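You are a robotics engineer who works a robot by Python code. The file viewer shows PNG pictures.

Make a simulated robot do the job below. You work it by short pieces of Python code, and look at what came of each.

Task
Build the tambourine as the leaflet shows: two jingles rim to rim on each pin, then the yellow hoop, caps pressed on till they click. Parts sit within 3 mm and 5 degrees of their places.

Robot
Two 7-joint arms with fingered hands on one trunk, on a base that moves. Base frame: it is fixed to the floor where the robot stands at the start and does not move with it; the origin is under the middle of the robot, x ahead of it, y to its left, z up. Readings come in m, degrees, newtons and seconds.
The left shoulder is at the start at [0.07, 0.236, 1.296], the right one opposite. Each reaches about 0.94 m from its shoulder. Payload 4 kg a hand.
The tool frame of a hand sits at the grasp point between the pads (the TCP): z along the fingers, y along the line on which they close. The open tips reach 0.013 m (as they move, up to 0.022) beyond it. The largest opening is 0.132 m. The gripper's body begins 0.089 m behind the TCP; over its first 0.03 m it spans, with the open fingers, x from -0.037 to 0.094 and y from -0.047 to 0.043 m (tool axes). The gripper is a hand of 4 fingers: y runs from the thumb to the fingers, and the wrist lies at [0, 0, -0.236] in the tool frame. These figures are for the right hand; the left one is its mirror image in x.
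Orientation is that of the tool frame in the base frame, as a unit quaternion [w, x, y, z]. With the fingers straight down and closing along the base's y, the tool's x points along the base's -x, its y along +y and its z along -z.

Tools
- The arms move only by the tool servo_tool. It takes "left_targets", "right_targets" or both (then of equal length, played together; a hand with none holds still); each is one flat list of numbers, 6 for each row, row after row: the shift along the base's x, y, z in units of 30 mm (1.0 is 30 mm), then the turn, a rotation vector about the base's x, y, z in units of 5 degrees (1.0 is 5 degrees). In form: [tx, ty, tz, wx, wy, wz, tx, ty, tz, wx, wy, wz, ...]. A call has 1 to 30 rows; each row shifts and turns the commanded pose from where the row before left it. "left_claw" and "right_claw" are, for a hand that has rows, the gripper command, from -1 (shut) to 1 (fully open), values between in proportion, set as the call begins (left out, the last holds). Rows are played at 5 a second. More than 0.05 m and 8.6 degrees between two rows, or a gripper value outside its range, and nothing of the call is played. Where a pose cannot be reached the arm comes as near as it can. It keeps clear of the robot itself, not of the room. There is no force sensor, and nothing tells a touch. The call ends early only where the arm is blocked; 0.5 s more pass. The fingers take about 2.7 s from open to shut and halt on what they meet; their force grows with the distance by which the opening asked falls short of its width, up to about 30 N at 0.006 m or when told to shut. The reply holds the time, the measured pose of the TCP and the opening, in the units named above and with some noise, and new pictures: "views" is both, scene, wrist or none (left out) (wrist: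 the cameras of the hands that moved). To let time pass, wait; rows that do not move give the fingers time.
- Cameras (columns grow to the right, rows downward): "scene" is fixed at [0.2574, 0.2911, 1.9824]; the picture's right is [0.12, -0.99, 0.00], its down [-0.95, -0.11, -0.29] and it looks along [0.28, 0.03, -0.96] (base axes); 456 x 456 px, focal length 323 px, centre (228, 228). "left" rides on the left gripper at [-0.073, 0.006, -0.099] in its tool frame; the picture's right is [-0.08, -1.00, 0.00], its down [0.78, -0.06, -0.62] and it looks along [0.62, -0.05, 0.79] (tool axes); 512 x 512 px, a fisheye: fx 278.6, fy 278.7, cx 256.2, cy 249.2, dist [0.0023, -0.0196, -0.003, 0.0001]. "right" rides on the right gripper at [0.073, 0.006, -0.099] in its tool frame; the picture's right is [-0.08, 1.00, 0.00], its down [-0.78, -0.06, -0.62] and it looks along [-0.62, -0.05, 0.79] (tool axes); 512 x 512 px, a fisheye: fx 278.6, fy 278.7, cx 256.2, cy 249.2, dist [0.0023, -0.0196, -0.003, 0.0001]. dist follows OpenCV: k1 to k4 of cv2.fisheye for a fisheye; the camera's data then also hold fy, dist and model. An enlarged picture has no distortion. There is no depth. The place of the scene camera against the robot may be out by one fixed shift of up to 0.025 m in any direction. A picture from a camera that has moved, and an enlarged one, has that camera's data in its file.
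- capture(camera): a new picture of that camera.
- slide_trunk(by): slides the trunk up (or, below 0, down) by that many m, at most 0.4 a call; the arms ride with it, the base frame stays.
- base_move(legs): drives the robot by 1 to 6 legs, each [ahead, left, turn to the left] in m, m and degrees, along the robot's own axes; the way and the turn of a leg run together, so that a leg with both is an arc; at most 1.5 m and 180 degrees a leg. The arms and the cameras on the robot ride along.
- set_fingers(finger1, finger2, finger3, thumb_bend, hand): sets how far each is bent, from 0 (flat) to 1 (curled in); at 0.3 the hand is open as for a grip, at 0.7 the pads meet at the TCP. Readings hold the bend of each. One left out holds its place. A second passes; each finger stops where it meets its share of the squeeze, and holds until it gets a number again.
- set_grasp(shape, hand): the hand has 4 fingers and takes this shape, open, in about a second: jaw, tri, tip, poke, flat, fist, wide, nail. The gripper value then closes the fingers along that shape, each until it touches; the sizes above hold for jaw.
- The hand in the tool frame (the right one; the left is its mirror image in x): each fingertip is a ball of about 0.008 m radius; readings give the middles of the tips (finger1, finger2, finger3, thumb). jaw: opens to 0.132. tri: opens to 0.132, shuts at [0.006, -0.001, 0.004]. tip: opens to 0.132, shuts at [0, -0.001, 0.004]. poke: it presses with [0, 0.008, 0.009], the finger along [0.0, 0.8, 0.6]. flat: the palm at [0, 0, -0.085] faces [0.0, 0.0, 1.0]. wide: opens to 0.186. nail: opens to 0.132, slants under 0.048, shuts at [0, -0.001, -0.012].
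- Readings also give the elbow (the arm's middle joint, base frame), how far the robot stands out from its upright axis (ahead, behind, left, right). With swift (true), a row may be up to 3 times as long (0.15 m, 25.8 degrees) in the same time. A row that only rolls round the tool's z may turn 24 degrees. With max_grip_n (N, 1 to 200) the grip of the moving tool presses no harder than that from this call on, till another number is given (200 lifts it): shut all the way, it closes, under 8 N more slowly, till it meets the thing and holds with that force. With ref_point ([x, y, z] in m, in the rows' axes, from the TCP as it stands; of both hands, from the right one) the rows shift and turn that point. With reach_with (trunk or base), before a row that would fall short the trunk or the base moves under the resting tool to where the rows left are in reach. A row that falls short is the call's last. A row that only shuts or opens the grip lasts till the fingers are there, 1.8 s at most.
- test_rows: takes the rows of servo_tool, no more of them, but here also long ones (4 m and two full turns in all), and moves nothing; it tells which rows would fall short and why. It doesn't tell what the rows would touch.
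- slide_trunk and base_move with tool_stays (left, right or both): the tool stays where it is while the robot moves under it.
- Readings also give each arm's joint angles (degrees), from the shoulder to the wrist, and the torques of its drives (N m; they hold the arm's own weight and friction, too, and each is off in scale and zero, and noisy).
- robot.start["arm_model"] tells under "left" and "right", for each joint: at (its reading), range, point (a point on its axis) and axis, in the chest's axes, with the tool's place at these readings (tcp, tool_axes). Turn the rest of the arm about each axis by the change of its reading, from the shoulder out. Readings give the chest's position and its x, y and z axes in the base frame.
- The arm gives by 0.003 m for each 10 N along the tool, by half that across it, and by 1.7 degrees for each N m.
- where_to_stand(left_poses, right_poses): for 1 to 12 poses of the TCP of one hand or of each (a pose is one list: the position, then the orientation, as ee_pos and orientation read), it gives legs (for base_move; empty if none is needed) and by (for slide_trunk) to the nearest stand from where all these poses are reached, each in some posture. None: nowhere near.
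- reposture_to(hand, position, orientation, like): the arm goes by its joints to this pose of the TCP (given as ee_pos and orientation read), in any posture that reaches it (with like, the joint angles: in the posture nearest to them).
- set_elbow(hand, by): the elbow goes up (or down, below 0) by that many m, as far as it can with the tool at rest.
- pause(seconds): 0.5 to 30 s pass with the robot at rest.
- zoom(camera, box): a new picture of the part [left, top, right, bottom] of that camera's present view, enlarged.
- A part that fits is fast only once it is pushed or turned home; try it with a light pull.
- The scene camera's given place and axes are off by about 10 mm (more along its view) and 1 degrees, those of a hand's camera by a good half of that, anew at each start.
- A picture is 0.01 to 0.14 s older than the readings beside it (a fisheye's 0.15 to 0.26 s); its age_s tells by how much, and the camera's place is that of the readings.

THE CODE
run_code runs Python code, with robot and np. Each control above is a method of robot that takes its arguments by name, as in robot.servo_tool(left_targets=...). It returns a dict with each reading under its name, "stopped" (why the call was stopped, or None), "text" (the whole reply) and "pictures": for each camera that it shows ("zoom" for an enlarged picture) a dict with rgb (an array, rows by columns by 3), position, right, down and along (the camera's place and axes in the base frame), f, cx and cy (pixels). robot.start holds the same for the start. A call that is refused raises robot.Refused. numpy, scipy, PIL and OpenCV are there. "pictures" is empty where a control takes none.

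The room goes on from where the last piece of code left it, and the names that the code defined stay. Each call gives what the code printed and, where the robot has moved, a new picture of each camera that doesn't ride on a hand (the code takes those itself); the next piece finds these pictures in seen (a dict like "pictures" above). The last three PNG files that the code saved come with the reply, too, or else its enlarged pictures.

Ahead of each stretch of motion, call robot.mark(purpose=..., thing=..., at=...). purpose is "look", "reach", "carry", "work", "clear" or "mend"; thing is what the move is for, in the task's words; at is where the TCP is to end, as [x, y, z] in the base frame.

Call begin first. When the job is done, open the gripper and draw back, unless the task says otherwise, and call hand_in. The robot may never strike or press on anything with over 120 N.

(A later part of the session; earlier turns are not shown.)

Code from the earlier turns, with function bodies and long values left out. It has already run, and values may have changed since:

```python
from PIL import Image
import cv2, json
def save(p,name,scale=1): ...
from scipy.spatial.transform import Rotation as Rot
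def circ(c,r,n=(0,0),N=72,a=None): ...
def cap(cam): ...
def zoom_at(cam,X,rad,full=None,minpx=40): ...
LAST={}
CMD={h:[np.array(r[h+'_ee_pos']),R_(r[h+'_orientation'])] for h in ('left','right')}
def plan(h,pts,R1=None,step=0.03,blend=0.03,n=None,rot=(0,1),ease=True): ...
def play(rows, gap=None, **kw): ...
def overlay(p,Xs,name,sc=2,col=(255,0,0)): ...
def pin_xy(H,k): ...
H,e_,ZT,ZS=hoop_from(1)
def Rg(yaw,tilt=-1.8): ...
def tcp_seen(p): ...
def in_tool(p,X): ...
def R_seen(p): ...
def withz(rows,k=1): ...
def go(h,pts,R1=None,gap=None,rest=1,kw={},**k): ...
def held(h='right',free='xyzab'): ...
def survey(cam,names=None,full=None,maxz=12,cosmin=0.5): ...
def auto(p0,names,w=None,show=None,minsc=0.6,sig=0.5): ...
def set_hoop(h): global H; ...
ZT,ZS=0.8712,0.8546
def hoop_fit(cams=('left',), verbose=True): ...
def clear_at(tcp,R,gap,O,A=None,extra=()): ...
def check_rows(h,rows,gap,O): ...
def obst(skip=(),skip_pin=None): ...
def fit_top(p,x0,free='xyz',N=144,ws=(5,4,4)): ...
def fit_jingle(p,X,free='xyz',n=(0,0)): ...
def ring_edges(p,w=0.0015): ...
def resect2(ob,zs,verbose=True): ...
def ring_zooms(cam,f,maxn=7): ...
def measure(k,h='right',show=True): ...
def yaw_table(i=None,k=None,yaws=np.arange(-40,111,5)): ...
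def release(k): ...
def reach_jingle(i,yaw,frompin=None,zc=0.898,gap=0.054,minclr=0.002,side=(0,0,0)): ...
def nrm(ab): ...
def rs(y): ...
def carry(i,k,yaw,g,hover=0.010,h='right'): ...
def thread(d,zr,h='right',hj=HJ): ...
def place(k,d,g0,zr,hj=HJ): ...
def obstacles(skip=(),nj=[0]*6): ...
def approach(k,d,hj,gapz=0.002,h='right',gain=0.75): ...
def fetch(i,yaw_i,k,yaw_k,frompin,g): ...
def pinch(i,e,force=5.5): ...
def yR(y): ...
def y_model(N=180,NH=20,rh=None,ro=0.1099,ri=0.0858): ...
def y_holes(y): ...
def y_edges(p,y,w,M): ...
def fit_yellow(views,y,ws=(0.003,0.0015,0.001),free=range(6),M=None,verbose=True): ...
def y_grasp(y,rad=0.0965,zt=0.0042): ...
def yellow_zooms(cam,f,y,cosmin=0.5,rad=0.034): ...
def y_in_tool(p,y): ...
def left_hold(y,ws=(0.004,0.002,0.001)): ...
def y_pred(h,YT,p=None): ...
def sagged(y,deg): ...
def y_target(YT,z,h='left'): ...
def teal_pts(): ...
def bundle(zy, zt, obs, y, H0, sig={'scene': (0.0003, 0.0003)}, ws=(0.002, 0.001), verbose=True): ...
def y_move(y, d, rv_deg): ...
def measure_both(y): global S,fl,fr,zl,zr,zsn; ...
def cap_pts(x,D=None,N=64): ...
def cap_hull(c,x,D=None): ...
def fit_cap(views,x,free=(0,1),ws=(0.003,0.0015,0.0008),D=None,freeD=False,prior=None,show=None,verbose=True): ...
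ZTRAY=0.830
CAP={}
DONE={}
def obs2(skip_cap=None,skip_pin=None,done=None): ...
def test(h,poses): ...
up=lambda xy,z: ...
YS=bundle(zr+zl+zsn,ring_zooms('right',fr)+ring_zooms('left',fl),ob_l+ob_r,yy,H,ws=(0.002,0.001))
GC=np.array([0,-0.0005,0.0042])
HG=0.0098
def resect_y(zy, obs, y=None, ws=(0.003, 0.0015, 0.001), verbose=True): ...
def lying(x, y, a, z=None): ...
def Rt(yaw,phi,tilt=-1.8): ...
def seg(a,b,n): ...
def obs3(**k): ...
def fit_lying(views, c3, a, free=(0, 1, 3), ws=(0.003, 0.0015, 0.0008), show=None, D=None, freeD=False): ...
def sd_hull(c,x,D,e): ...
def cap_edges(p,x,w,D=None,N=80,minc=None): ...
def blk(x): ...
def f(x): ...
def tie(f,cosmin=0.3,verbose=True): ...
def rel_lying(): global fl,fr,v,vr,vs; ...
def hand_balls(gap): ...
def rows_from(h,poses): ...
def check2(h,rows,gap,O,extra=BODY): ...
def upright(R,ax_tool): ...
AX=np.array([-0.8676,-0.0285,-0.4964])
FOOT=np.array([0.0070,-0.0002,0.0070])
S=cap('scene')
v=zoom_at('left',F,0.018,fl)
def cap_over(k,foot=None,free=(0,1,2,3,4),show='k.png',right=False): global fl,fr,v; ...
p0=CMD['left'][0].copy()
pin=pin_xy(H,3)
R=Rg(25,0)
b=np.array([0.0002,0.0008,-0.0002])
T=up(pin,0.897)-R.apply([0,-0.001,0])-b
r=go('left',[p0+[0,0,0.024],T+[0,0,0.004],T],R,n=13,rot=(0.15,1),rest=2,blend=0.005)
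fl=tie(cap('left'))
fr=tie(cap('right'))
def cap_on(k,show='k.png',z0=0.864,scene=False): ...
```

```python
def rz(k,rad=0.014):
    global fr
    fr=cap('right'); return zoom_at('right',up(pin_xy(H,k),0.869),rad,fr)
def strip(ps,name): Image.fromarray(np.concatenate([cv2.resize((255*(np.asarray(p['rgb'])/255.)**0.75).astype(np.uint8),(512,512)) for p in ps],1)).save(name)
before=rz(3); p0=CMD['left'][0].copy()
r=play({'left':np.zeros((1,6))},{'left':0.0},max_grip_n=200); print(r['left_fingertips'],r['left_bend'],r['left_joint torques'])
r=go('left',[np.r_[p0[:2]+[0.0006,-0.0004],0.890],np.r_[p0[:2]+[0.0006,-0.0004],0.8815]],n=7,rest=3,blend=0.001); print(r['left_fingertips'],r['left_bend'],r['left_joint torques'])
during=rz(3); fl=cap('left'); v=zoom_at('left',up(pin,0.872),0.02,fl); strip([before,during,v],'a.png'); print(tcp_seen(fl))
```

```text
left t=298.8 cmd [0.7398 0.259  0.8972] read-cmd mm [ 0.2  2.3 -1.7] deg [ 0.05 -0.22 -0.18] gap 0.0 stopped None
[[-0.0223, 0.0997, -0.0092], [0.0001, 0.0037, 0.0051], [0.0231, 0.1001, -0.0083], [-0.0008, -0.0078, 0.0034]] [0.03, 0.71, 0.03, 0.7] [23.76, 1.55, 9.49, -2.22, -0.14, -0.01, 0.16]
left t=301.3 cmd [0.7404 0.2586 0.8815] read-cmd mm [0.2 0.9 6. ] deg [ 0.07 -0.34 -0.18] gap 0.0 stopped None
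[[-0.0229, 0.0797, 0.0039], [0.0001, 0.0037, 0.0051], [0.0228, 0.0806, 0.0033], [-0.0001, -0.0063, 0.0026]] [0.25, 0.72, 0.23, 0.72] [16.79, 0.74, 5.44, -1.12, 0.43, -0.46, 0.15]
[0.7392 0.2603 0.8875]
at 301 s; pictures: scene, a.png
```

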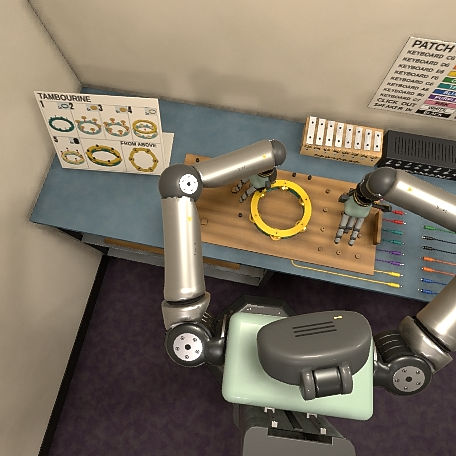

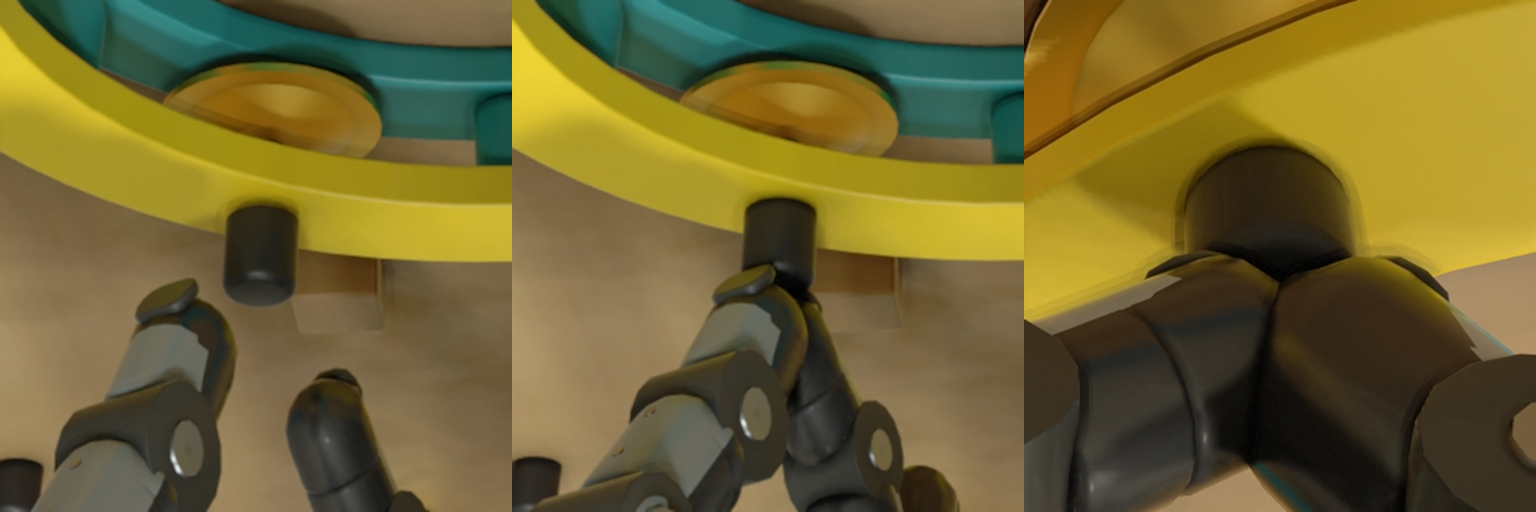

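```python
p1=CMD['left'][0].copy()
r=go('left',[p1+[0,0,0.012]],n=3,rest=0)
r=play({'left':np.zeros((3,6))},{'left':0.025})
after=rz(3); strip([before,during,after],'a.png')
def remeasure(verbose=True):
    # hoop pose from scene, left and right together
    global YS,fl,fr,S
    fl=cap('left'); fr=cap('right'); S=cap('scene'); y=YS.copy()
    zr=yellow_zooms('right',fr,y,rad=0.05); zl=yellow_zooms('left',fl,y,rad=0.04,cosmin=0.3); zsn=yellow_zooms('scene',S,y,rad=0.05)
    y=fit_yellow(zsn,y,free=[0,1,5],ws=(0.004,0.002,0.001),verbose=False); set_hoop(H+np.r_[y[:2]-YS[:2],y[5]-YS[5]])
    resect_y(zl,[],y,verbose=False); resect_y(zr,[],y,verbose=False); nm=[f'p{k}_1' for k in range(6) if k not in DONE]
    ob=(survey('left',names=nm,full=fl,cosmin=0.3)[0]+survey('right',names=nm,full=fr,cosmin=0.3)[0]) if nm else []
    YS=bundle(zr+zl+zsn,ring_zooms('right',fr),ob,y,H,ws=(0.0015,0.001),verbose=verbose)
DONE[3]=2; remeasure(); x=cap_on(3,z0=0.862)
```

```text
left t=302.3 cmd [0.7404 0.2586 0.8935] read-cmd mm [ 0.8  1.  -0.6] deg [ 0.07 -0.34 -0.18] gap 0.0 stopped None
left t=303.7 cmd [0.7404 0.2586 0.8935] read-cmd mm [ 1.1  1.1 -0.8] deg [ 0.07 -0.34 -0.18] gap 0.0258 stopped None
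y [0.6846 0.1781 0.8619] [-0.08  0.08 -5.09] H [0.6841 0.1784] -5.03 rel [ 0.53 -0.22] -0.06 sd [0.06 0.1  1.15]
  left [-0.2 -0.4  0.1  0.2 -0.5  0.7] 757 0 ['p2_1', 'p4_1', 'p5_1', 'p0_1']
  right [ 0.3  3.7 -0.1  0.2  1.  -0.3] 1429 17 ['p0_1', 'p5_1', 'p4_1', 'p1_1', 'p2_1']
  scene [-0.1 -0.1 -0.  -0.1 -0.1  0.2] 1369 0 []
hole-pin [[0.4, -0.2], [0.4, -0.3], [0.5, -0.3], [0.6, -0.3], [0.6, -0.2], [0.5, -0.1]]
cap [0.7404 0.2586 0.8623] tilt [ 1.2 -1. ] D [ 7. 13.  2.] [77, 79] med 0.7
foot off pin mm [0.1 0. ] over hoop 0.53
at 304 s; pictures: scene, a.png, k.png
```

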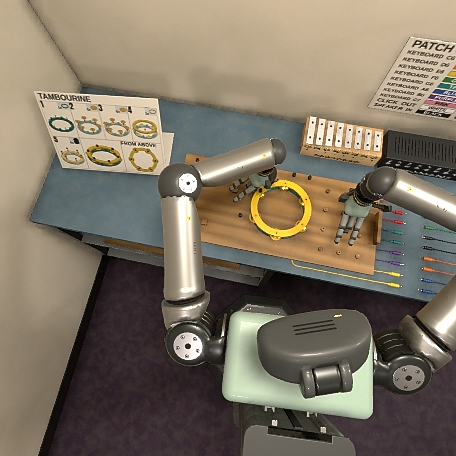

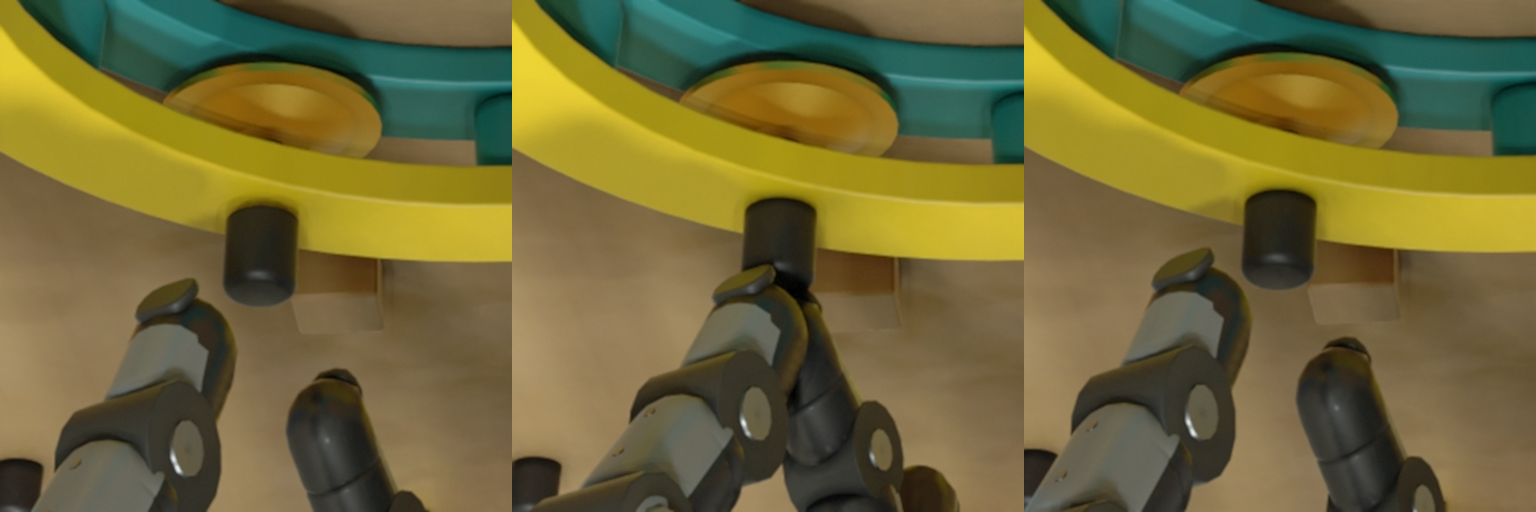

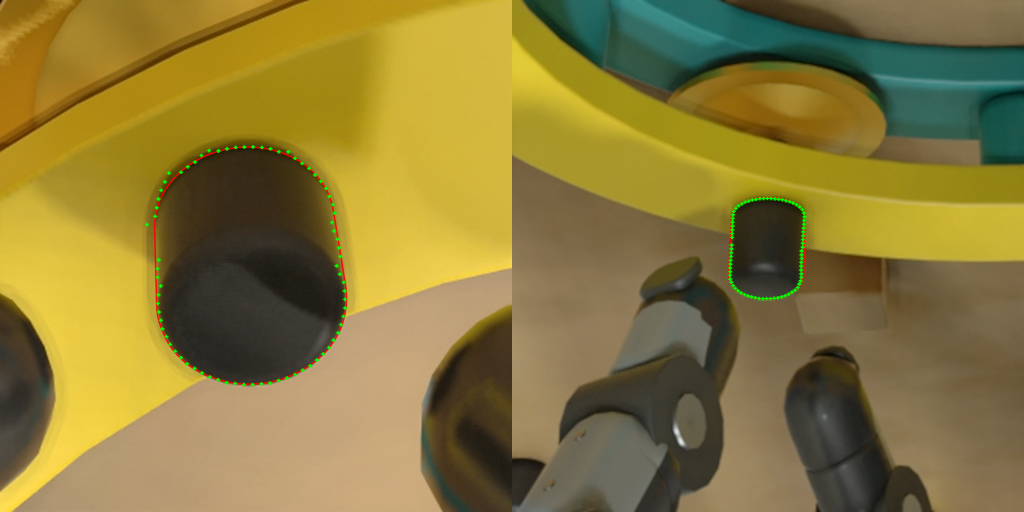

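```python
pin=pin_xy(H,3); Gs=tcp_seen(fl)+R_seen(fl).apply(GC); d=up(pin,0.8722)-Gs; print(np.round(d*1000,1))
robot.mark(purpose='work',thing='cap',at=[float(x) for x in CMD['left'][0]+d])
r=go('left',[CMD['left'][0]+d],n=5,rest=2)
fl=tie(cap('left')); Gs=tcp_seen(fl)+R_seen(fl).apply(GC); e=Gs-up(pin,0.8622); print('pinch-foot',np.round(e*1000,1))
A=rz(3,0.03); B=A
if np.linalg.norm(e[:2])<0.0018 and e[2]<0.0115:
    r=play({'left':np.zeros((1,6))},{'left':0.0},max_grip_n=5); A=rz(3,0.03)
    r=go('left',[CMD['left'][0]+[0,0,0.003]],n=2,rest=2); B=rz(3,0.03)
strip([A,B],'a.png'); zr=yellow_zooms('right',fr,YS,rad=0.05); fit_yellow(zr,YS)
```

```text
[ -0.4  -1.5 -15.7]
left t=305.4 cmd [0.74   0.2571 0.8778] read-cmd mm [ 2.2  1.5 -0.3] deg [ 0.07 -0.34 -0.18] gap 0.0258 stopped None
  view [ 0.7 -0.2 -0.1 -0.3 -0.6 -0.3] 777 ['p2_1', 'p4_1', 'p5_1', 'p0_1']
pinch-foot [ 0.  -1.1  9.8]
left t=307.1 cmd [0.74   0.2571 0.8778] read-cmd mm [ 2.1  1.7 -0.6] deg [ 0.07 -0.34 -0.18] gap 0.0123 stopped None
left t=308.1 cmd [0.74   0.2571 0.8808] read-cmd mm [ 1.6  1.6 -1.8] deg [ 0.14 -0.09 -0.29] gap 0.012 stopped None
yellow [0.6848 0.177  0.8629] deg [ 0.18 -0.37 -5.09] edges {-2: 609, -1: 508, 0: 52, 1: 49, 2: 64, 3: 0, 4: 54, 5: 77} med 0.67
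at 308 s; pictures: scene, a.png
```

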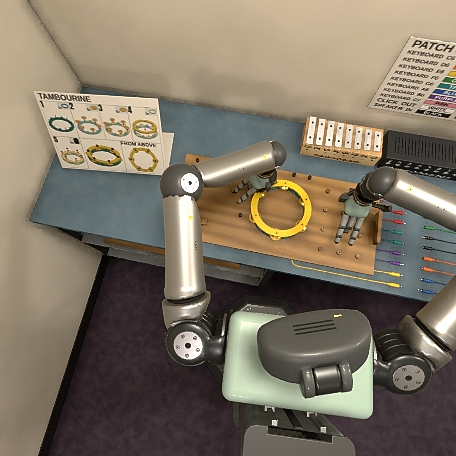

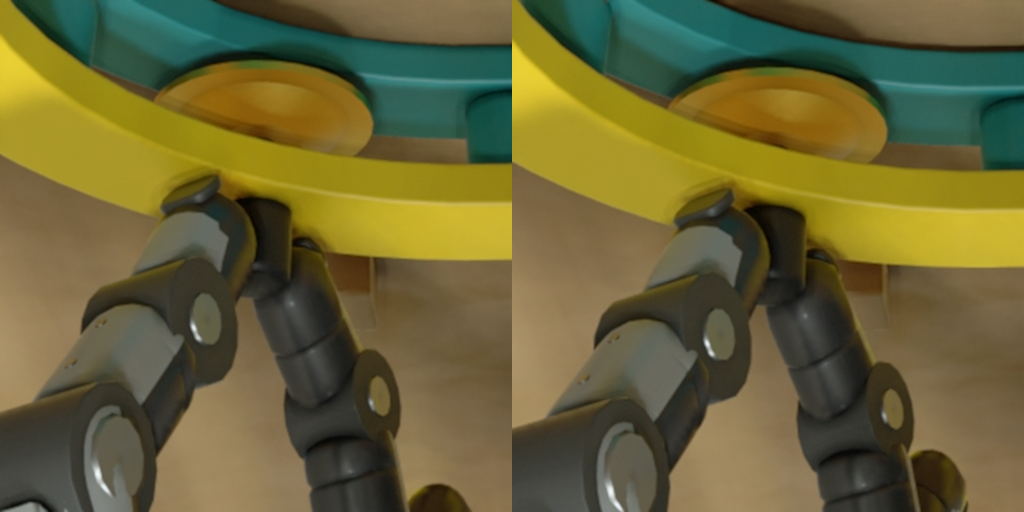

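```python
def let_go(down=0.0022,gap=0.026):
    robot.mark(purpose='clear',thing='cap',at=[float(x) for x in CMD['left'][0]+[0,0,0.03]])
    go('left',[CMD['left'][0]-[0,0,down]],n=2,rest=0); play({'left':np.zeros((2,6))},{'left':gap})
BL=np.array([0.0002,0.0012,-0.0003])
def to_cap(i,yaw,via=(),hover=0.018,zc=0.903,n=None,step=0.035):
    R=Rg(yaw); T=up(CAP[i],ZTRAY+HG)-R.apply(GC)-BL; p0=CMD['left'][0]
    rows=withz(plan('left',[up(p0,zc)]+[np.array(x) for x in via]+[up(T,zc),T+[0,0,hover]],R,rot=(0.12,0.85),blend=0.012,step=step,n=n),3)
    cl=check2('left',rows,0.026,obs3(skip_cap=i)); print(len(rows),[(int(c[0]*1000)) for c in cl]); return rows,T
CAP[3]=np.r_[0.6475,0.3228,ZTRAY,0,0]
let_go()
rows,T=to_cap(3,95)
robot.mark(purpose='reach',thing='cap',at=[float(x) for x in T])
r=play({'left':rows})
remeasure()
def see_cap(i,show='k.png'):
    vs=[zoom_at('left',CAP[i][:3]+[0,0,0.006],0.016,fl)]
    x=fit_cap(vs,CAP[i],free=(0,1,2),ws=(0.003,0.0015,0.0008,0.0005),show=show,prior=lambda x:np.r_[(x[2]-ZTRAY)/0.00008]); Gs=tcp_seen(fl)+R_seen(fl).apply(GC); e=Gs-x[:3]
    Rs=R_seen(fl); print('pinch-foot',np.round(e*1000,1),'tool x,y',np.round(Rs.inv().apply(np.r_[e[:2],0])[:2]*1000,1),'tcp-cmd',np.round((tcp_seen(fl)-CMD['left'][0])*1000,1)); return x,e
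x,e=see_cap(3); fit_cap([zoom_at('right',up(pin_xy(H,3),0.868),0.016,fr)],np.r_[pin_xy(H,3),0.862,0,0],free=(2,))
```

```text
left t=308.7 cmd [0.74   0.2571 0.8786] read-cmd mm [ 1.3  0.9 -1.3] deg [ 0.16 -0.2  -0.18] gap 0.0116 stopped None
left t=310.6 cmd [0.74   0.2571 0.8786] read-cmd mm [-0.   0.1 -2.4] deg [ 0.05 -0.22 -0.18] gap 0.0252 stopped None
23 [4, 5, 7, 12, 16, 14, 14, 16, 23, 28, 28, 30, 34, 36, 33, 29, 27, 23, 20, 18, 18, 18, 18]
left t=316.0 cmd [0.6469 0.3216 0.8623] read-cmd mm [ 0.7  0.9 -2. ] deg [ 0.31  0.08 -0.22] gap 0.0252 stopped None
y [0.6849 0.1782 0.8619] [-0.1   0.04 -5.17] H [0.6844 0.1785] -5.15 rel [ 0.51 -0.31] -0.03 sd [0.06 0.13 1.08]
  left [ 2.1  1.7 -1.1  0.7 -0.6 -0. ] 772 0 ['p4_1', 'p0_1', 'p1_1']
  right [ 0.3  3.   0.1  0.1  1.  -0.3] 1433 17 ['p0_1', 'p5_1', 'p4_1', 'p1_1', 'p2_1']
  scene [-0.1 -0.1 -0.  -0.2 -0.1  0.3] 1416 0 []
hole-pin [[0.5, -0.3], [0.5, -0.3], [0.5, -0.4], [0.5, -0.3], [0.5, -0.3], [0.5, -0.3]]
cap [0.6474 0.3221 0.83  ] tilt [0. 0.] D [ 7. 13.  2.] [40] med 0.41
pinch-foot [ 0.1  0.1 26.8] tool x,y [-0.1 -0.1] tcp-cmd [ 0.2  0.6 -1.3]
cap [0.7408 0.2587 0.8622] tilt [0. 0.] D [ 7. 13.  2.] [79] med 0.53
at 316 s; pictures: scene, k.png
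```

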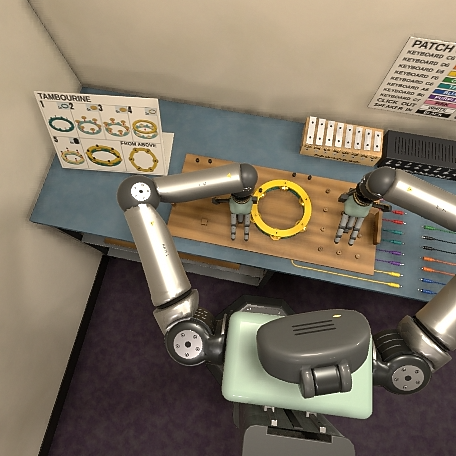

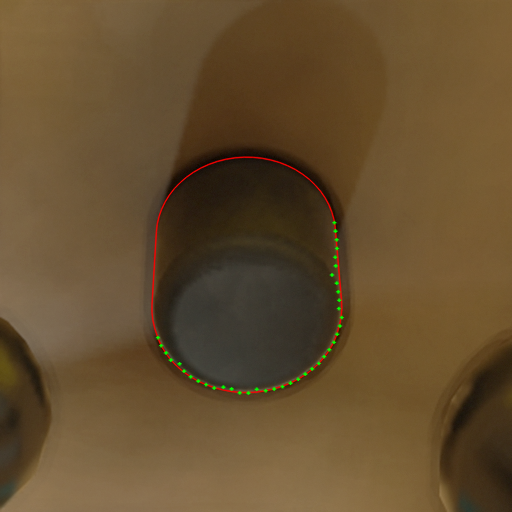

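```python
def down_to_cap(i,e,hg=0.0098):
    global fl
    r=go('left',[CMD['left'][0]-e*[0.7,0.7,1]+[0,0,hg]],n=5,rest=3)
    fl=tie(cap('left')); return see_cap(i)
CAP[3][:2]=x[:2]
x,e=down_to_cap(3,e)
```

```text
left t=317.9 cmd [0.6469 0.3215 0.8453] read-cmd mm [ 0.6  0.7 -0.6] deg [ 0.4   0.   -0.22] gap 0.0257 stopped None
  view [ 1.9  1.7 -0.5 -0.3 -0.6 -0.1] 735 ['p4_1', 'p0_1', 'p1_1']
cap [0.6476 0.3223 0.83  ] tilt [0. 0.] D [ 7. 13.  2.] [52] med 0.29
pinch-foot [-0.5  0.1 10.1] tool x,y [-0.2  0.5] tcp-cmd [-0.1  0.9 -1. ]
at 318 s; pictures: scene, k.png
```

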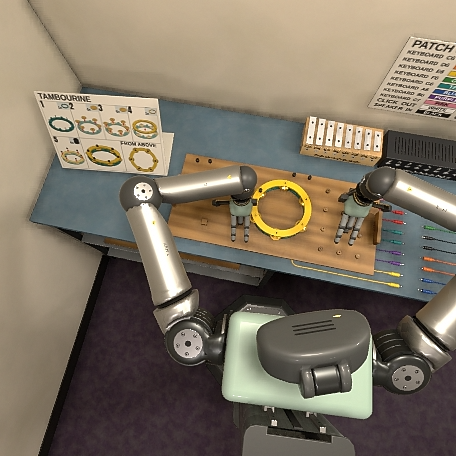

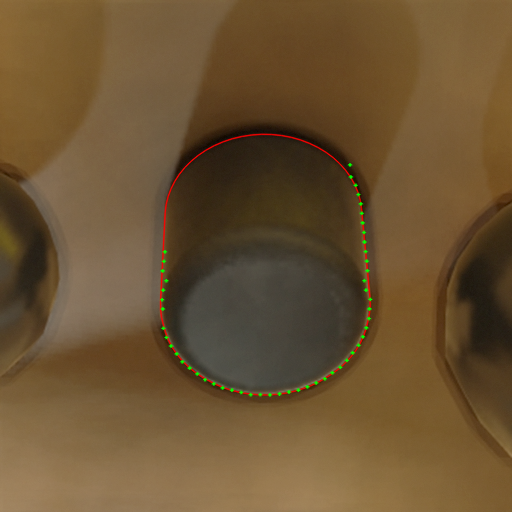

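```python
def grab(x,lift=0.008):
    global fl,FOOT,AX
    F0=in_tool(fl,x[:3]); a0=R_seen(fl).inv().apply([0,0,1])
    r=play({'left':np.zeros((1,6))},{'left':0.0},max_grip_n=6)
    robot.mark(purpose='carry',thing='cap',at=[float(v) for v in up(pin_xy(H,KT),0.877)])
    r=go('left',[CMD['left'][0]+[0,0,lift]],n=2,rest=2); print(r['left_fingertips'],r['left_bend'])
    FOOT,AX=np.r_[F0[0],-0.0007,F0[2]],a0; return held()
def held(show='k.png'):
    global fl,FOOT,AX
    fl=tie(cap('left'),verbose=False); tc=tcp_seen(fl); Rs=R_seen(fl); F=tc+Rs.apply(FOOT); v=zoom_at('left',F+[0,0,0.005],0.016,fl); a=Rs.apply(AX); x0=np.r_[F,-a[1],a[0]]
    x=fit_cap([v],x0,free=(0,1,2,3,4),ws=(0.002,0.001,0.0006,0.0005),show=show,prior=lambda x:np.r_[(x[3:]-x0[3:])/0.05,(x[:2]-x0[:2])/0.001,(x[2]-x0[2])/0.0003])
    FOOT=in_tool(fl,x[:3]); AX=Rs.inv().apply(Rot.from_rotvec([x[3],x[4],0]).apply([0,0,1])); print('foot in tool',np.round(FOOT*1000,1),'axis',AX); return x
KT=4; x=grab(x)
```

```text
left t=319.4 cmd [0.6469 0.3215 0.8453] read-cmd mm [ 0.7  0.6 -0.7] deg [ 0.4   0.   -0.22] gap 0.0092 stopped None
left t=320.4 cmd [0.6469 0.3215 0.8533] read-cmd mm [-1.1  2.1 -0.3] deg [ 0.31  0.08 -0.22] gap 0.0083 stopped None
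[[-0.023, 0.0841, 0.0019], [-0.0002, 0.0113, 0.0053], [0.0234, 0.0798, 0.0033], [0.0002, -0.0152, 0.0035]] [0.18, 0.68, 0.24, 0.67]
cap [0.6476 0.3235 0.8382] tilt [ 1.8 -0.8] D [ 7. 13.  2.] [36] med 0.32
foot in tool [-0.6 -2.  14.1] axis [ 0.0262  0.0491 -0.9985]
at 320 s; pictures: scene, k.png
```

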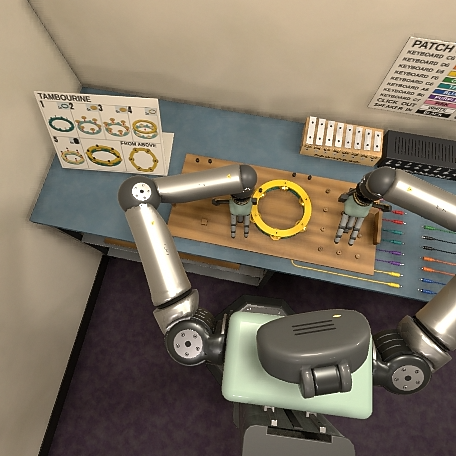

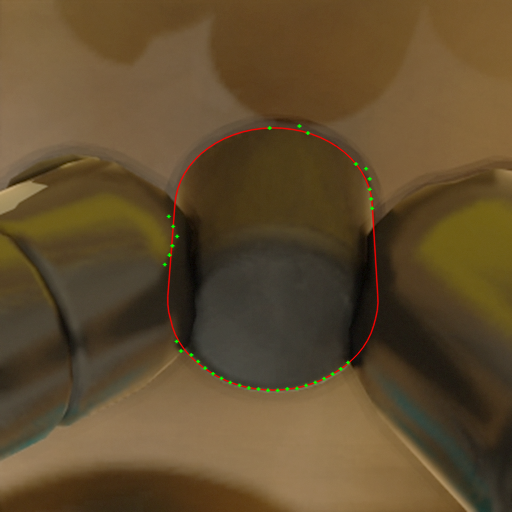

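```python
def to_pin(k,yaw,via=(),hover=0.007,zc=0.902,step=0.035,n=None):
    R=Rg(yaw); T=up(pin_xy(H,k),ZT+hover)-R.apply(FOOT)-BL; p0=CMD['left'][0]
    rows=withz(plan('left',[up(p0,zc)]+[np.array(x) for x in via]+[up(T,zc+0.002),T],R,rot=(0.15,0.85),blend=0.012,step=step,n=n),3)
    cl=check2('left',rows,0.012,obs3(skip_cap=CI)); print(len(rows),[(int(c[0]*1000)) for c in cl]); return rows,T
CI=3; rows,T=to_pin(4,92,step=0.025)
r=play({'left':rows}); print(r['left_fingertips'])
x=cap_over(4,right=True)
```

```text
10 [16, 27, 36, 30, 23, 16, 11, 11, 11, 11]
left t=322.5 cmd [0.6415 0.2656 0.8927] read-cmd mm [-0.4  1.2 -0.4] deg [ 0.36 -0.01  0.02] gap 0.0083 stopped None
[[-0.023, 0.0841, 0.0019], [-0.0002, 0.0113, 0.0053], [0.0234, 0.0798, 0.0033], [0.0002, -0.0152, 0.0035]]
  view [ 2.5  0.  -2.1 -0.7 -0.1  0.4] 583 ['p0_1', 'p1_1']
cap [0.6425 0.2663 0.8782] tilt [ 0.5 -0.5] D [ 7. 13.  2.] [49, 39] med 0.38
foot-pin [-0.7 -1.1  7. ] in tool [-0.5 -2.  14. ] tcp-cmd [-0.5  0.1 -0.5]
at 323 s; pictures: scene, k.png
```

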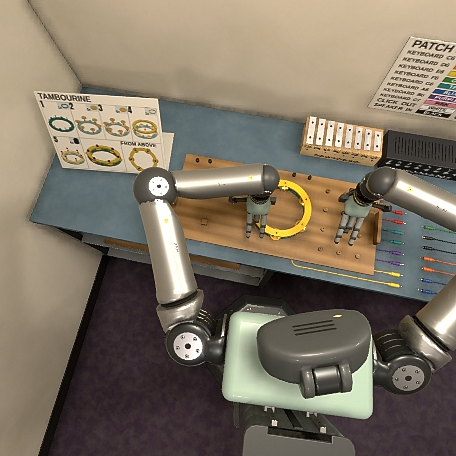

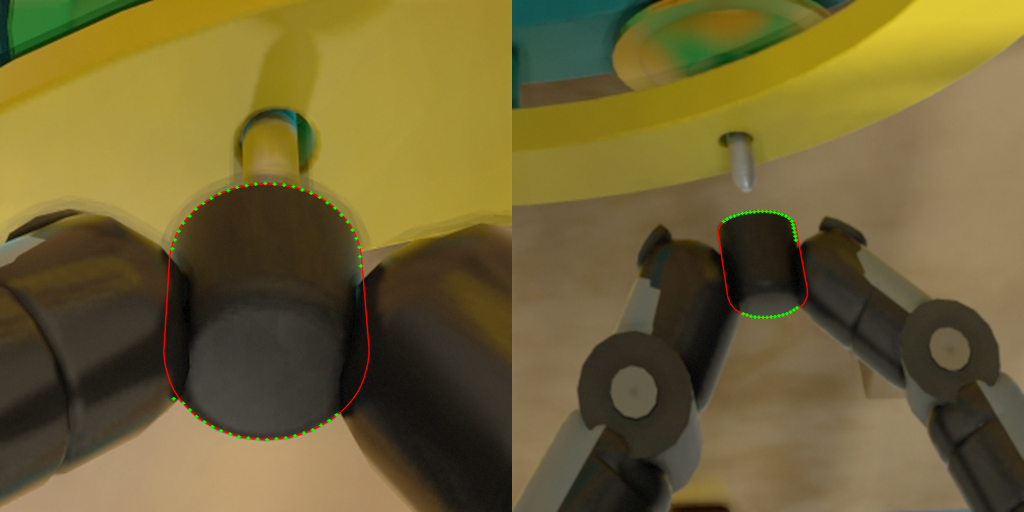

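```python
def near(k,x,gain=0.7,h=0.0017):
    e=x[:3]-up(pin_xy(H,k),ZT); go('left',[CMD['left'][0]-e*[gain,gain,1]+[0,0,h]],n=3,rest=3); return cap_over(k,right=True)
x=near(4,x)
```

```text
left t=323.8 cmd [0.642  0.2664 0.8874] read-cmd mm [ 0.4  2.8 -0.4] deg [ 0.36 -0.01  0.02] gap 0.0083 stopped None
  view [-0.6  1.4 -0.6 -0.7  0.5 -0.1] 568 ['p0_1', 'p1_1']
cap [0.6435 0.2683 0.8726] tilt [ 0.6 -0.8] D [ 7. 13.  2.] [44, 40] med 0.35
foot-pin [0.3 0.8 1.4] in tool [-0.5 -2.  14. ] tcp-cmd [ 0.   1.3 -0.7]
at 324 s; pictures: scene, k.png
```

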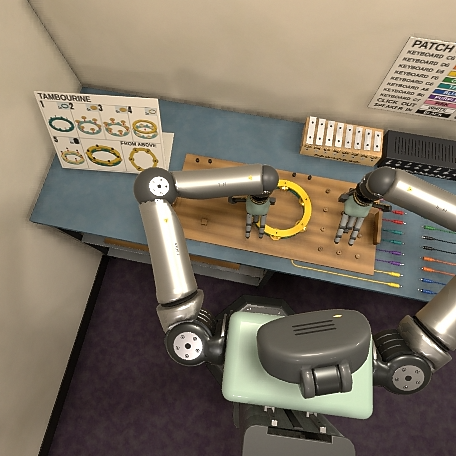

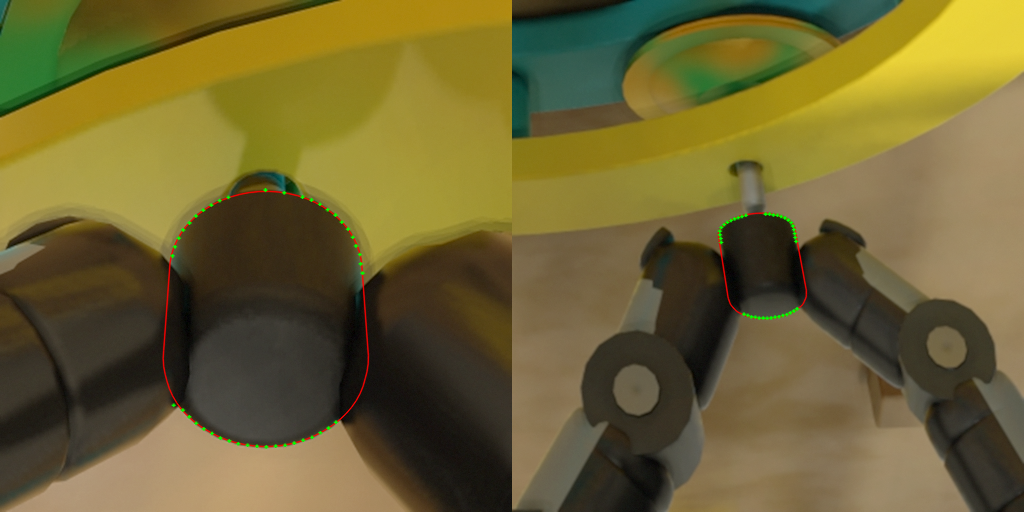

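```python
def thread(k,x,gain=0.5,zf=0.8642):
    e=x[:3]-up(pin_xy(H,k),ZT); p0=CMD['left'][0].copy(); c=-e[:2]*gain
    go('left',[p0+np.r_[c,-0.001],p0+np.r_[c,zf-x[2]]],n=5,rest=2,blend=0.001); return cap_over(k,right=True)
x=thread(4,x)
```

```text
left t=325.4 cmd [0.6418 0.266  0.879 ] read-cmd mm [ 0.   0.8 -0.6] deg [ 0.36 -0.01  0.02] gap 0.0083 stopped None
  view [ 2.2  1.9 -1.6 -0.9 -0.2 -0.3] 568 ['p0_1', 'p1_1']
cap [0.643  0.2675 0.8637] tilt [ 2.1 -0.6] D [ 7. 13.  2.] [45, 46] med 0.5
foot-pin [-0.1  0.  -7.5] in tool [-0.6 -2.  14. ] tcp-cmd [-0.3  0.8 -1.3]
at 325 s; pictures: scene, k.png
```

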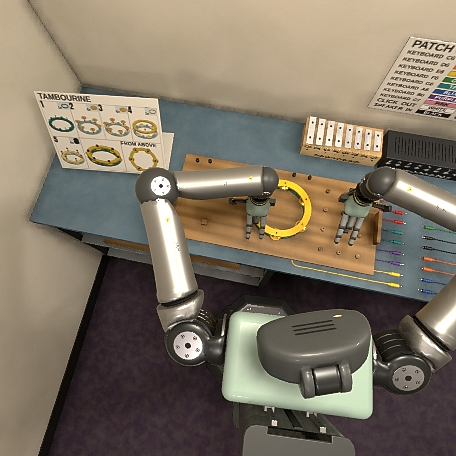

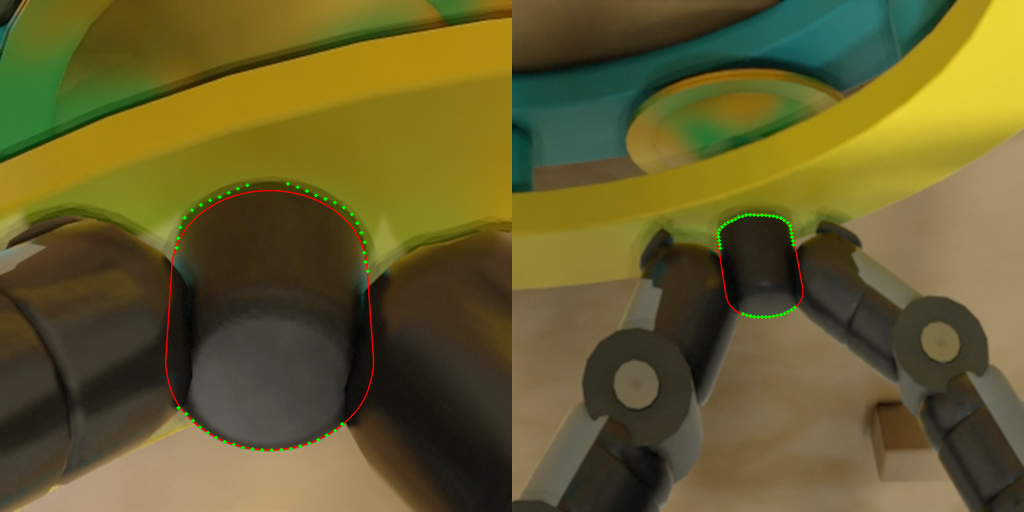

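```python
before=rz(4); p0=CMD['left'][0].copy()
robot.mark(purpose='work',thing='cap',at=[float(v) for v in p0-[0,0,0.002]])
rows=np.r_[np.zeros((2,6)),withz(plan('left',[p0-[0,0,0.0065]],n=4),2)]
r=play({'left':rows},{'left':0.0},max_grip_n=20); print(r['left_fingertips'],r['left_bend'],r['left_joint torques'])
during=rz(4); strip([before,during],'a.png'); x=cap_over(4,right=True)
```

```text
left t=327.2 cmd [0.6418 0.266  0.8725] read-cmd mm [1.8 0.4 1.8] deg [ 0.28 -0.26 -0.06] gap 0.0088 stopped None
[[-0.0232, 0.0819, 0.0029], [-0.0002, 0.0113, 0.0053], [0.0223, 0.0777, 0.0031], [0.0005, -0.013, 0.0034]] [0.22, 0.68, 0.26, 0.67] [16.35, -0.34, 8.76, -0.09, 0.42, 0.25, 0.13]
  view [ 0.6  3.7 -2.4 -0.1  0.7 -0.5] 553 ['p0_1', 'p1_1']
cap [0.6429 0.2674 0.8633] tilt [ 2.5 -0.9] D [ 7. 13.  2.] [45, 41] med 0.81
foot-pin [-0.3 -0.  -7.9] in tool [-1.1 -0.6 12.1] tcp-cmd [0.9 0.3 2.9]
at 327 s; pictures: scene, a.png, k.png
```

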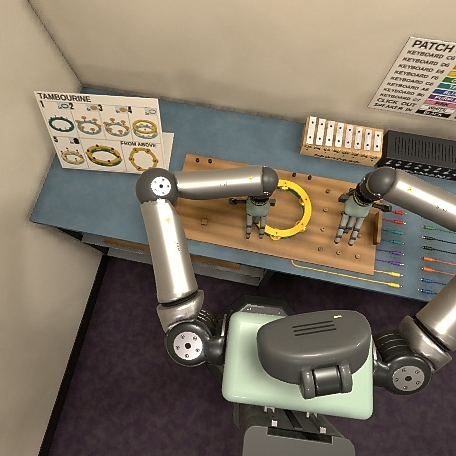

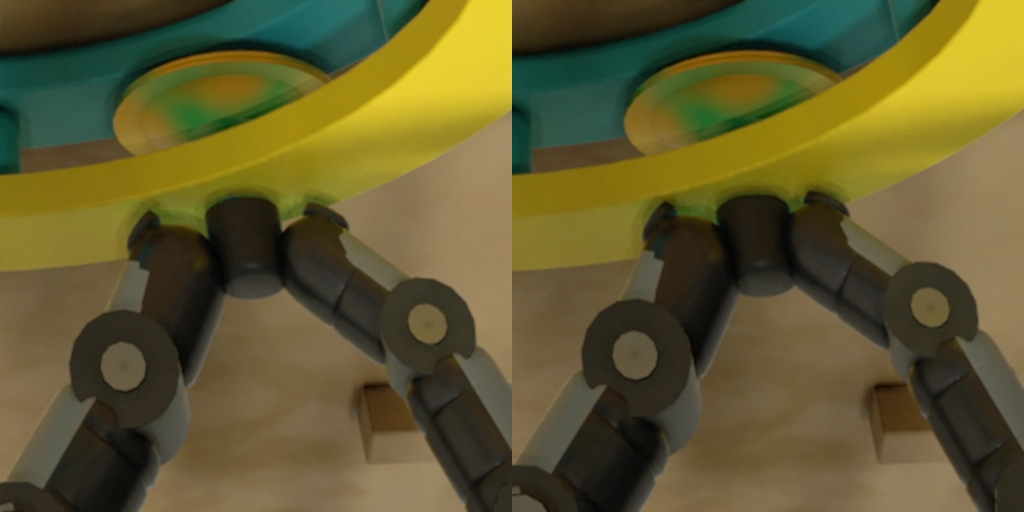

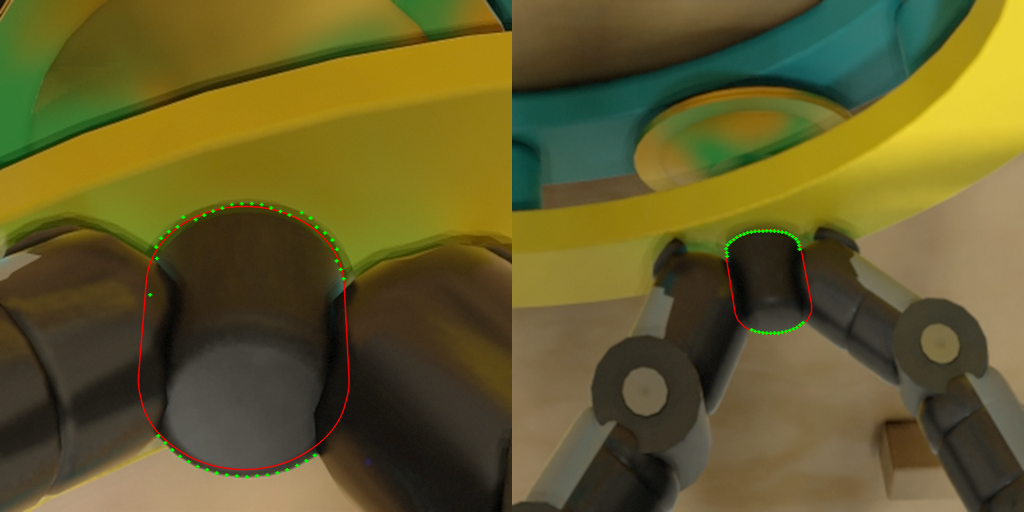

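```python
def over_cap(k,z=0.8945,tilt=0):
    # from the pinch on the cap: open, rise, shut over its top
    global fl
    pin=pin_xy(H,k); play({'left':np.zeros((1,6))},{'left':0.023})
    p0,R=CMD['left']; R1=R*Rot.from_euler('x',1.8,degrees=True)
    go('left',[np.r_[p0[:2],z]],R1,n=4,rest=1)
    play({'left':np.zeros((1,6))},{'left':0.0},max_grip_n=200)
    fl=tie(cap('left'),verbose=False); V=tcp_seen(fl)+R_seen(fl).apply([0,-0.0015,0.012]); print('V-pin',np.round((V-up(pin,0.8765))*1000,1)); return V
def press(k,V,over=0.0065):
    pin=pin_xy(H,k); p0=CMD['left'][0].copy(); c=(pin-V[:2])*0.6; dz=V[2]-0.8752
    robot.mark(purpose='work',thing='cap',at=[float(v) for v in p0+np.r_[c,-dz]])
    r=go('left',[p0+np.r_[c,-0.003],p0+np.r_[c,-dz-over]],n=6,rest=2,blend=0.001); print(r['left_joint torques']); return p0+np.r_[c,-dz]
robot.mark(purpose='work',thing='cap',at=[float(v) for v in up(pin_xy(H,4),0.887)])
V=over_cap(4); print(LAST['left_joint torques']); before=rz(4)
if np.linalg.norm(V[:2]-pin_xy(H,4))<0.003: PS=press(4,V)
during=rz(4); strip([before,during],'a.png')
```

```text
left t=328.7 cmd [0.6418 0.266  0.8725] read-cmd mm [0.3 1.  2.8] deg [ 0.2  -0.18 -0.06] gap 0.0279 stopped None
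left t=330.1 cmd [0.6418 0.266  0.8945] read-cmd mm [ 0.8  1.7 -0.7] deg [ 0.32  0.33 -0.22] gap 0.0237 stopped None
left t=331.8 cmd [0.6418 0.266  0.8945] read-cmd mm [ 0.6  1.7 -0.9] deg [ 0.32  0.33 -0.22] gap 0.0 stopped None
V-pin [ 0.1 -0.5  5.6]
[20.84, 0.91, 10.76, -1.19, -0.13, 0.06, 0.13]
left t=333.6 cmd [0.6417 0.2663 0.8811] read-cmd mm [0.8 1.8 6.3] deg [ 0.32  0.17 -0.06] gap 0.0 stopped None
[14.35, -0.73, 5.69, -0.41, 0.68, -0.3, 0.13]
at 334 s; pictures: scene, a.png
```

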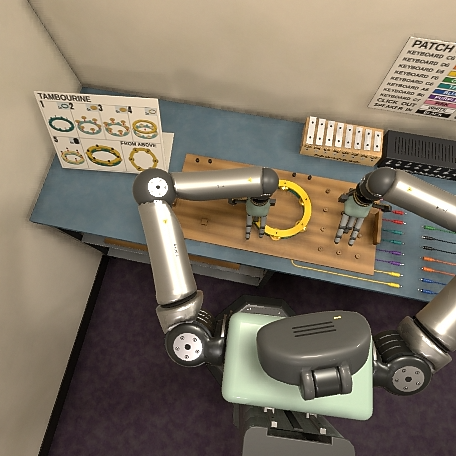

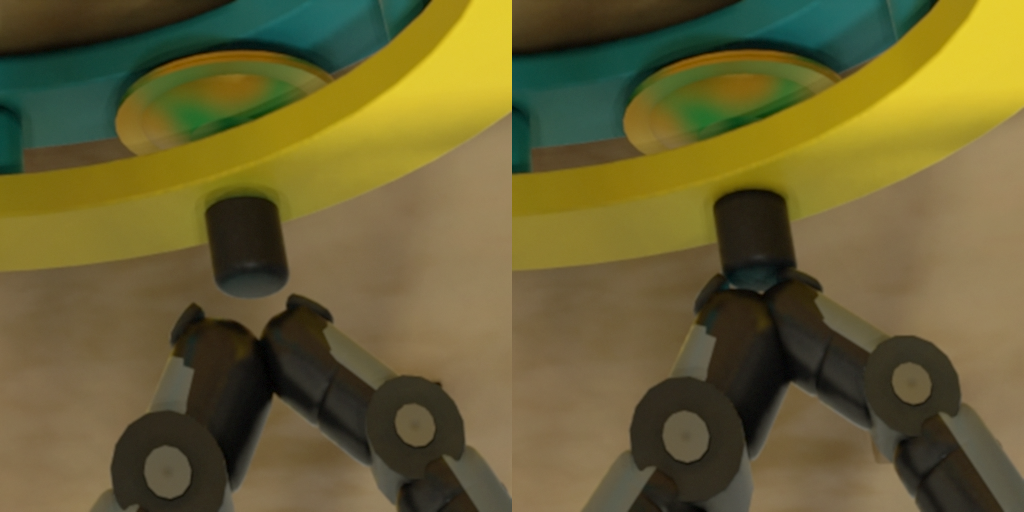

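```python
def pull_check(k):
    global fl,fr
    p1=CMD['left'][0].copy(); go('left',[p1+[0,0,0.011]],n=3,rest=0); play({'left':np.zeros((3,6))},{'left':0.025})
    remeasure(False); x=cap_on(k,z0=0.862)
    if x[2]-y_holes(YS)[k][2]>0.001: print('NOT SEATED'); return
    pin=pin_xy(H,k); Gs=tcp_seen(fl)+R_seen(fl).apply(GC); d=(up(pin,0.8724)-Gs)*[0.7,0.7,1]
    robot.mark(purpose='work',thing='cap',at=[float(v) for v in CMD['left'][0]+d])
    go('left',[CMD['left'][0]+d],n=4,rest=2)
    fl=tie(cap('left'),verbose=False); e=tcp_seen(fl)+R_seen(fl).apply(GC)-up(pin,0.8622); print('pinch-foot',np.round(e*1000,1))
    if np.linalg.norm(e[:2])>0.002 or e[2]>0.0116: print('OFF'); return
    play({'left':np.zeros((1,6))},{'left':0.0},max_grip_n=5); A=rz(k,0.03); ya=fit_yellow(yellow_zooms('right',fr,YS,rad=0.05),YS)
    go('left',[CMD['left'][0]+[0,0,0.0035]],n=2,rest=2); B=rz(k,0.03); yb_=fit_yellow(yellow_zooms('right',fr,YS,rad=0.05),YS)
    print('hoop rise at each pin mm',np.round((y_holes(yb_)-y_holes(ya))[:,2]*1000,1)); strip([A,B],'a.png')
DONE[4]=3; pull_check(4)
```

```text
left t=334.7 cmd [0.6417 0.2663 0.8921] read-cmd mm [-1.2  1.2 -1.1] deg [ 0.32  0.33 -0.22] gap 0.0 stopped None
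left t=336.0 cmd [0.6417 0.2663 0.8921] read-cmd mm [-1.   0.9 -1. ] deg [ 0.32  0.33 -0.22] gap 0.0245 stopped None
cap [0.6426 0.2671 0.8622] tilt [1.6 0.2] D [ 7. 13.  2.] [79, 73] med 0.76
foot off pin mm [-0.1 -0.1] over hoop 0.51
left t=337.3 cmd [0.6422 0.2666 0.8768] read-cmd mm [-0.4  1.9 -1. ] deg [ 0.32  0.33 -0.22] gap 0.0247 stopped None
pinch-foot [-0.2 -0.5  9.4]
left t=338.8 cmd [0.6422 0.2666 0.8768] read-cmd mm [-0.2  2.1 -1.2] deg [ 0.32  0.33 -0.22] gap 0.0102 stopped None
yellow [0.6832 0.1771 0.8622] deg [-0.09 -0.1  -5.1 ] edges {-2: 594, -1: 492, 0: 48, 1: 49, 2: 66, 3: 8, 4: 0, 5: 75} med 0.68
left t=339.8 cmd [0.6422 0.2666 0.8803] read-cmd mm [-0.8  1.9 -3.3] deg [ 0.32  0.33 -0.22] gap 0.0102 stopped None
yellow [0.6832 0.1773 0.8632] deg [ 0.43  0.12 -5.09] edges {-2: 598, -1: 492, 0: 46, 1: 48, 2: 65, 3: 6, 4: 0, 5: 76} med 0.7
hoop rise at each pin mm [0.6 0.1 0.6 1.6 2.  1.5]
at 340 s; pictures: scene, k.png, a.png
```

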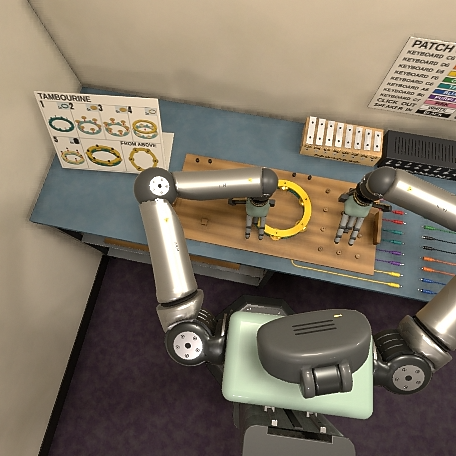

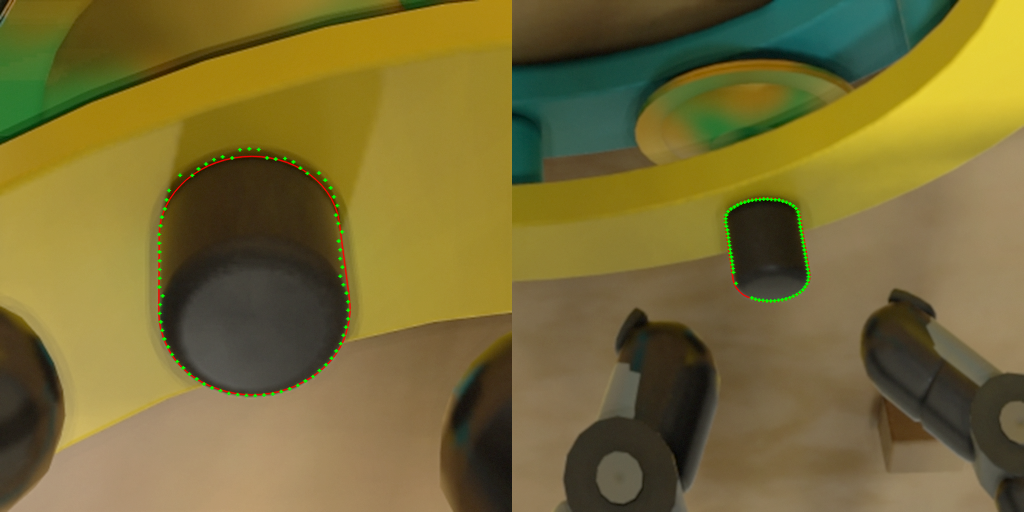

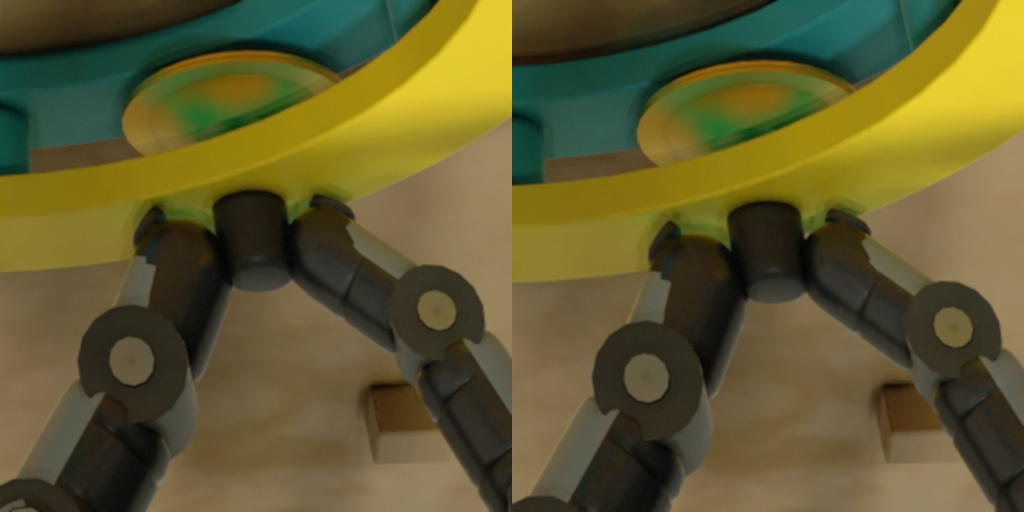

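```python
let_go(0.003)
rows,T=to_cap(1,100,step=0.04)
robot.mark(purpose='reach',thing='cap',at=[float(v) for v in T])
r=play({'left':rows})
S=cap('scene'); fit_yellow(yellow_zooms('scene',S,YS,rad=0.05),YS,free=[0,1,5]); remeasure(); x,e=see_cap(1); save(fl,'a.png',1.5)
```

```text
left t=340.4 cmd [0.6422 0.2666 0.8773] read-cmd mm [-0.2  1.  -2. ] deg [ 0.32  0.33 -0.22] gap 0.0102 stopped None
left t=342.3 cmd [0.6422 0.2666 0.8773] read-cmd mm [0.  2.1 0.4] deg [ 0.32  0.33 -0.22] gap 0.025 stopped None
16 [6, 14, 16, 32, 46, 48, 51, 59, 59, 59, 40, 24, 18, 18, 18, 18]
left t=346.2 cmd [0.8538 0.4623 0.8623] read-cmd mm [-1.2  2.2 -1.7] deg [ 0.39  0.1  -0.35] gap 0.0247 stopped None
yellow [0.6841 0.1784 0.8618] deg [-0.09  0.04 -5.12] edges {-2: 632, -1: 546, 0: 60, 1: 54, 2: 51, 3: 0, 4: 0, 5: 60} med 0.98
y [0.6842 0.1785 0.8618] [-0.13  0.08 -5.14] H [0.6838 0.1787] -5.19 rel [ 0.4  -0.26] 0.05 sd [0.06 0.17 1.83]
  left [-0.8  0.1 -0.3 -0.1 -0.2  0.6] 339 0 []
  right [-0.7  2.7 -0.7  1.3  1.1 -0.1] 1376 19 ['p0_1', 'p5_1', 'p1_1', 'p2_1']
  scene [-0.2  0.1 -0.1 -0.2 -0.2  0.2] 1404 0 []
hole-pin [[0.5, -0.3], [0.5, -0.2], [0.4, -0.2], [0.3, -0.2], [0.3, -0.3], [0.4, -0.3]]
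cap [0.8543 0.4639 0.8299] tilt [0. 0.] D [ 7. 13.  2.] [56] med 0.98
pinch-foot [-0.1 -1.7 27.3] tool x,y [1.7 0.4] tcp-cmd [ 0.  -0.2 -0.8]
at 346 s; pictures: scene, k.png, a.png
```

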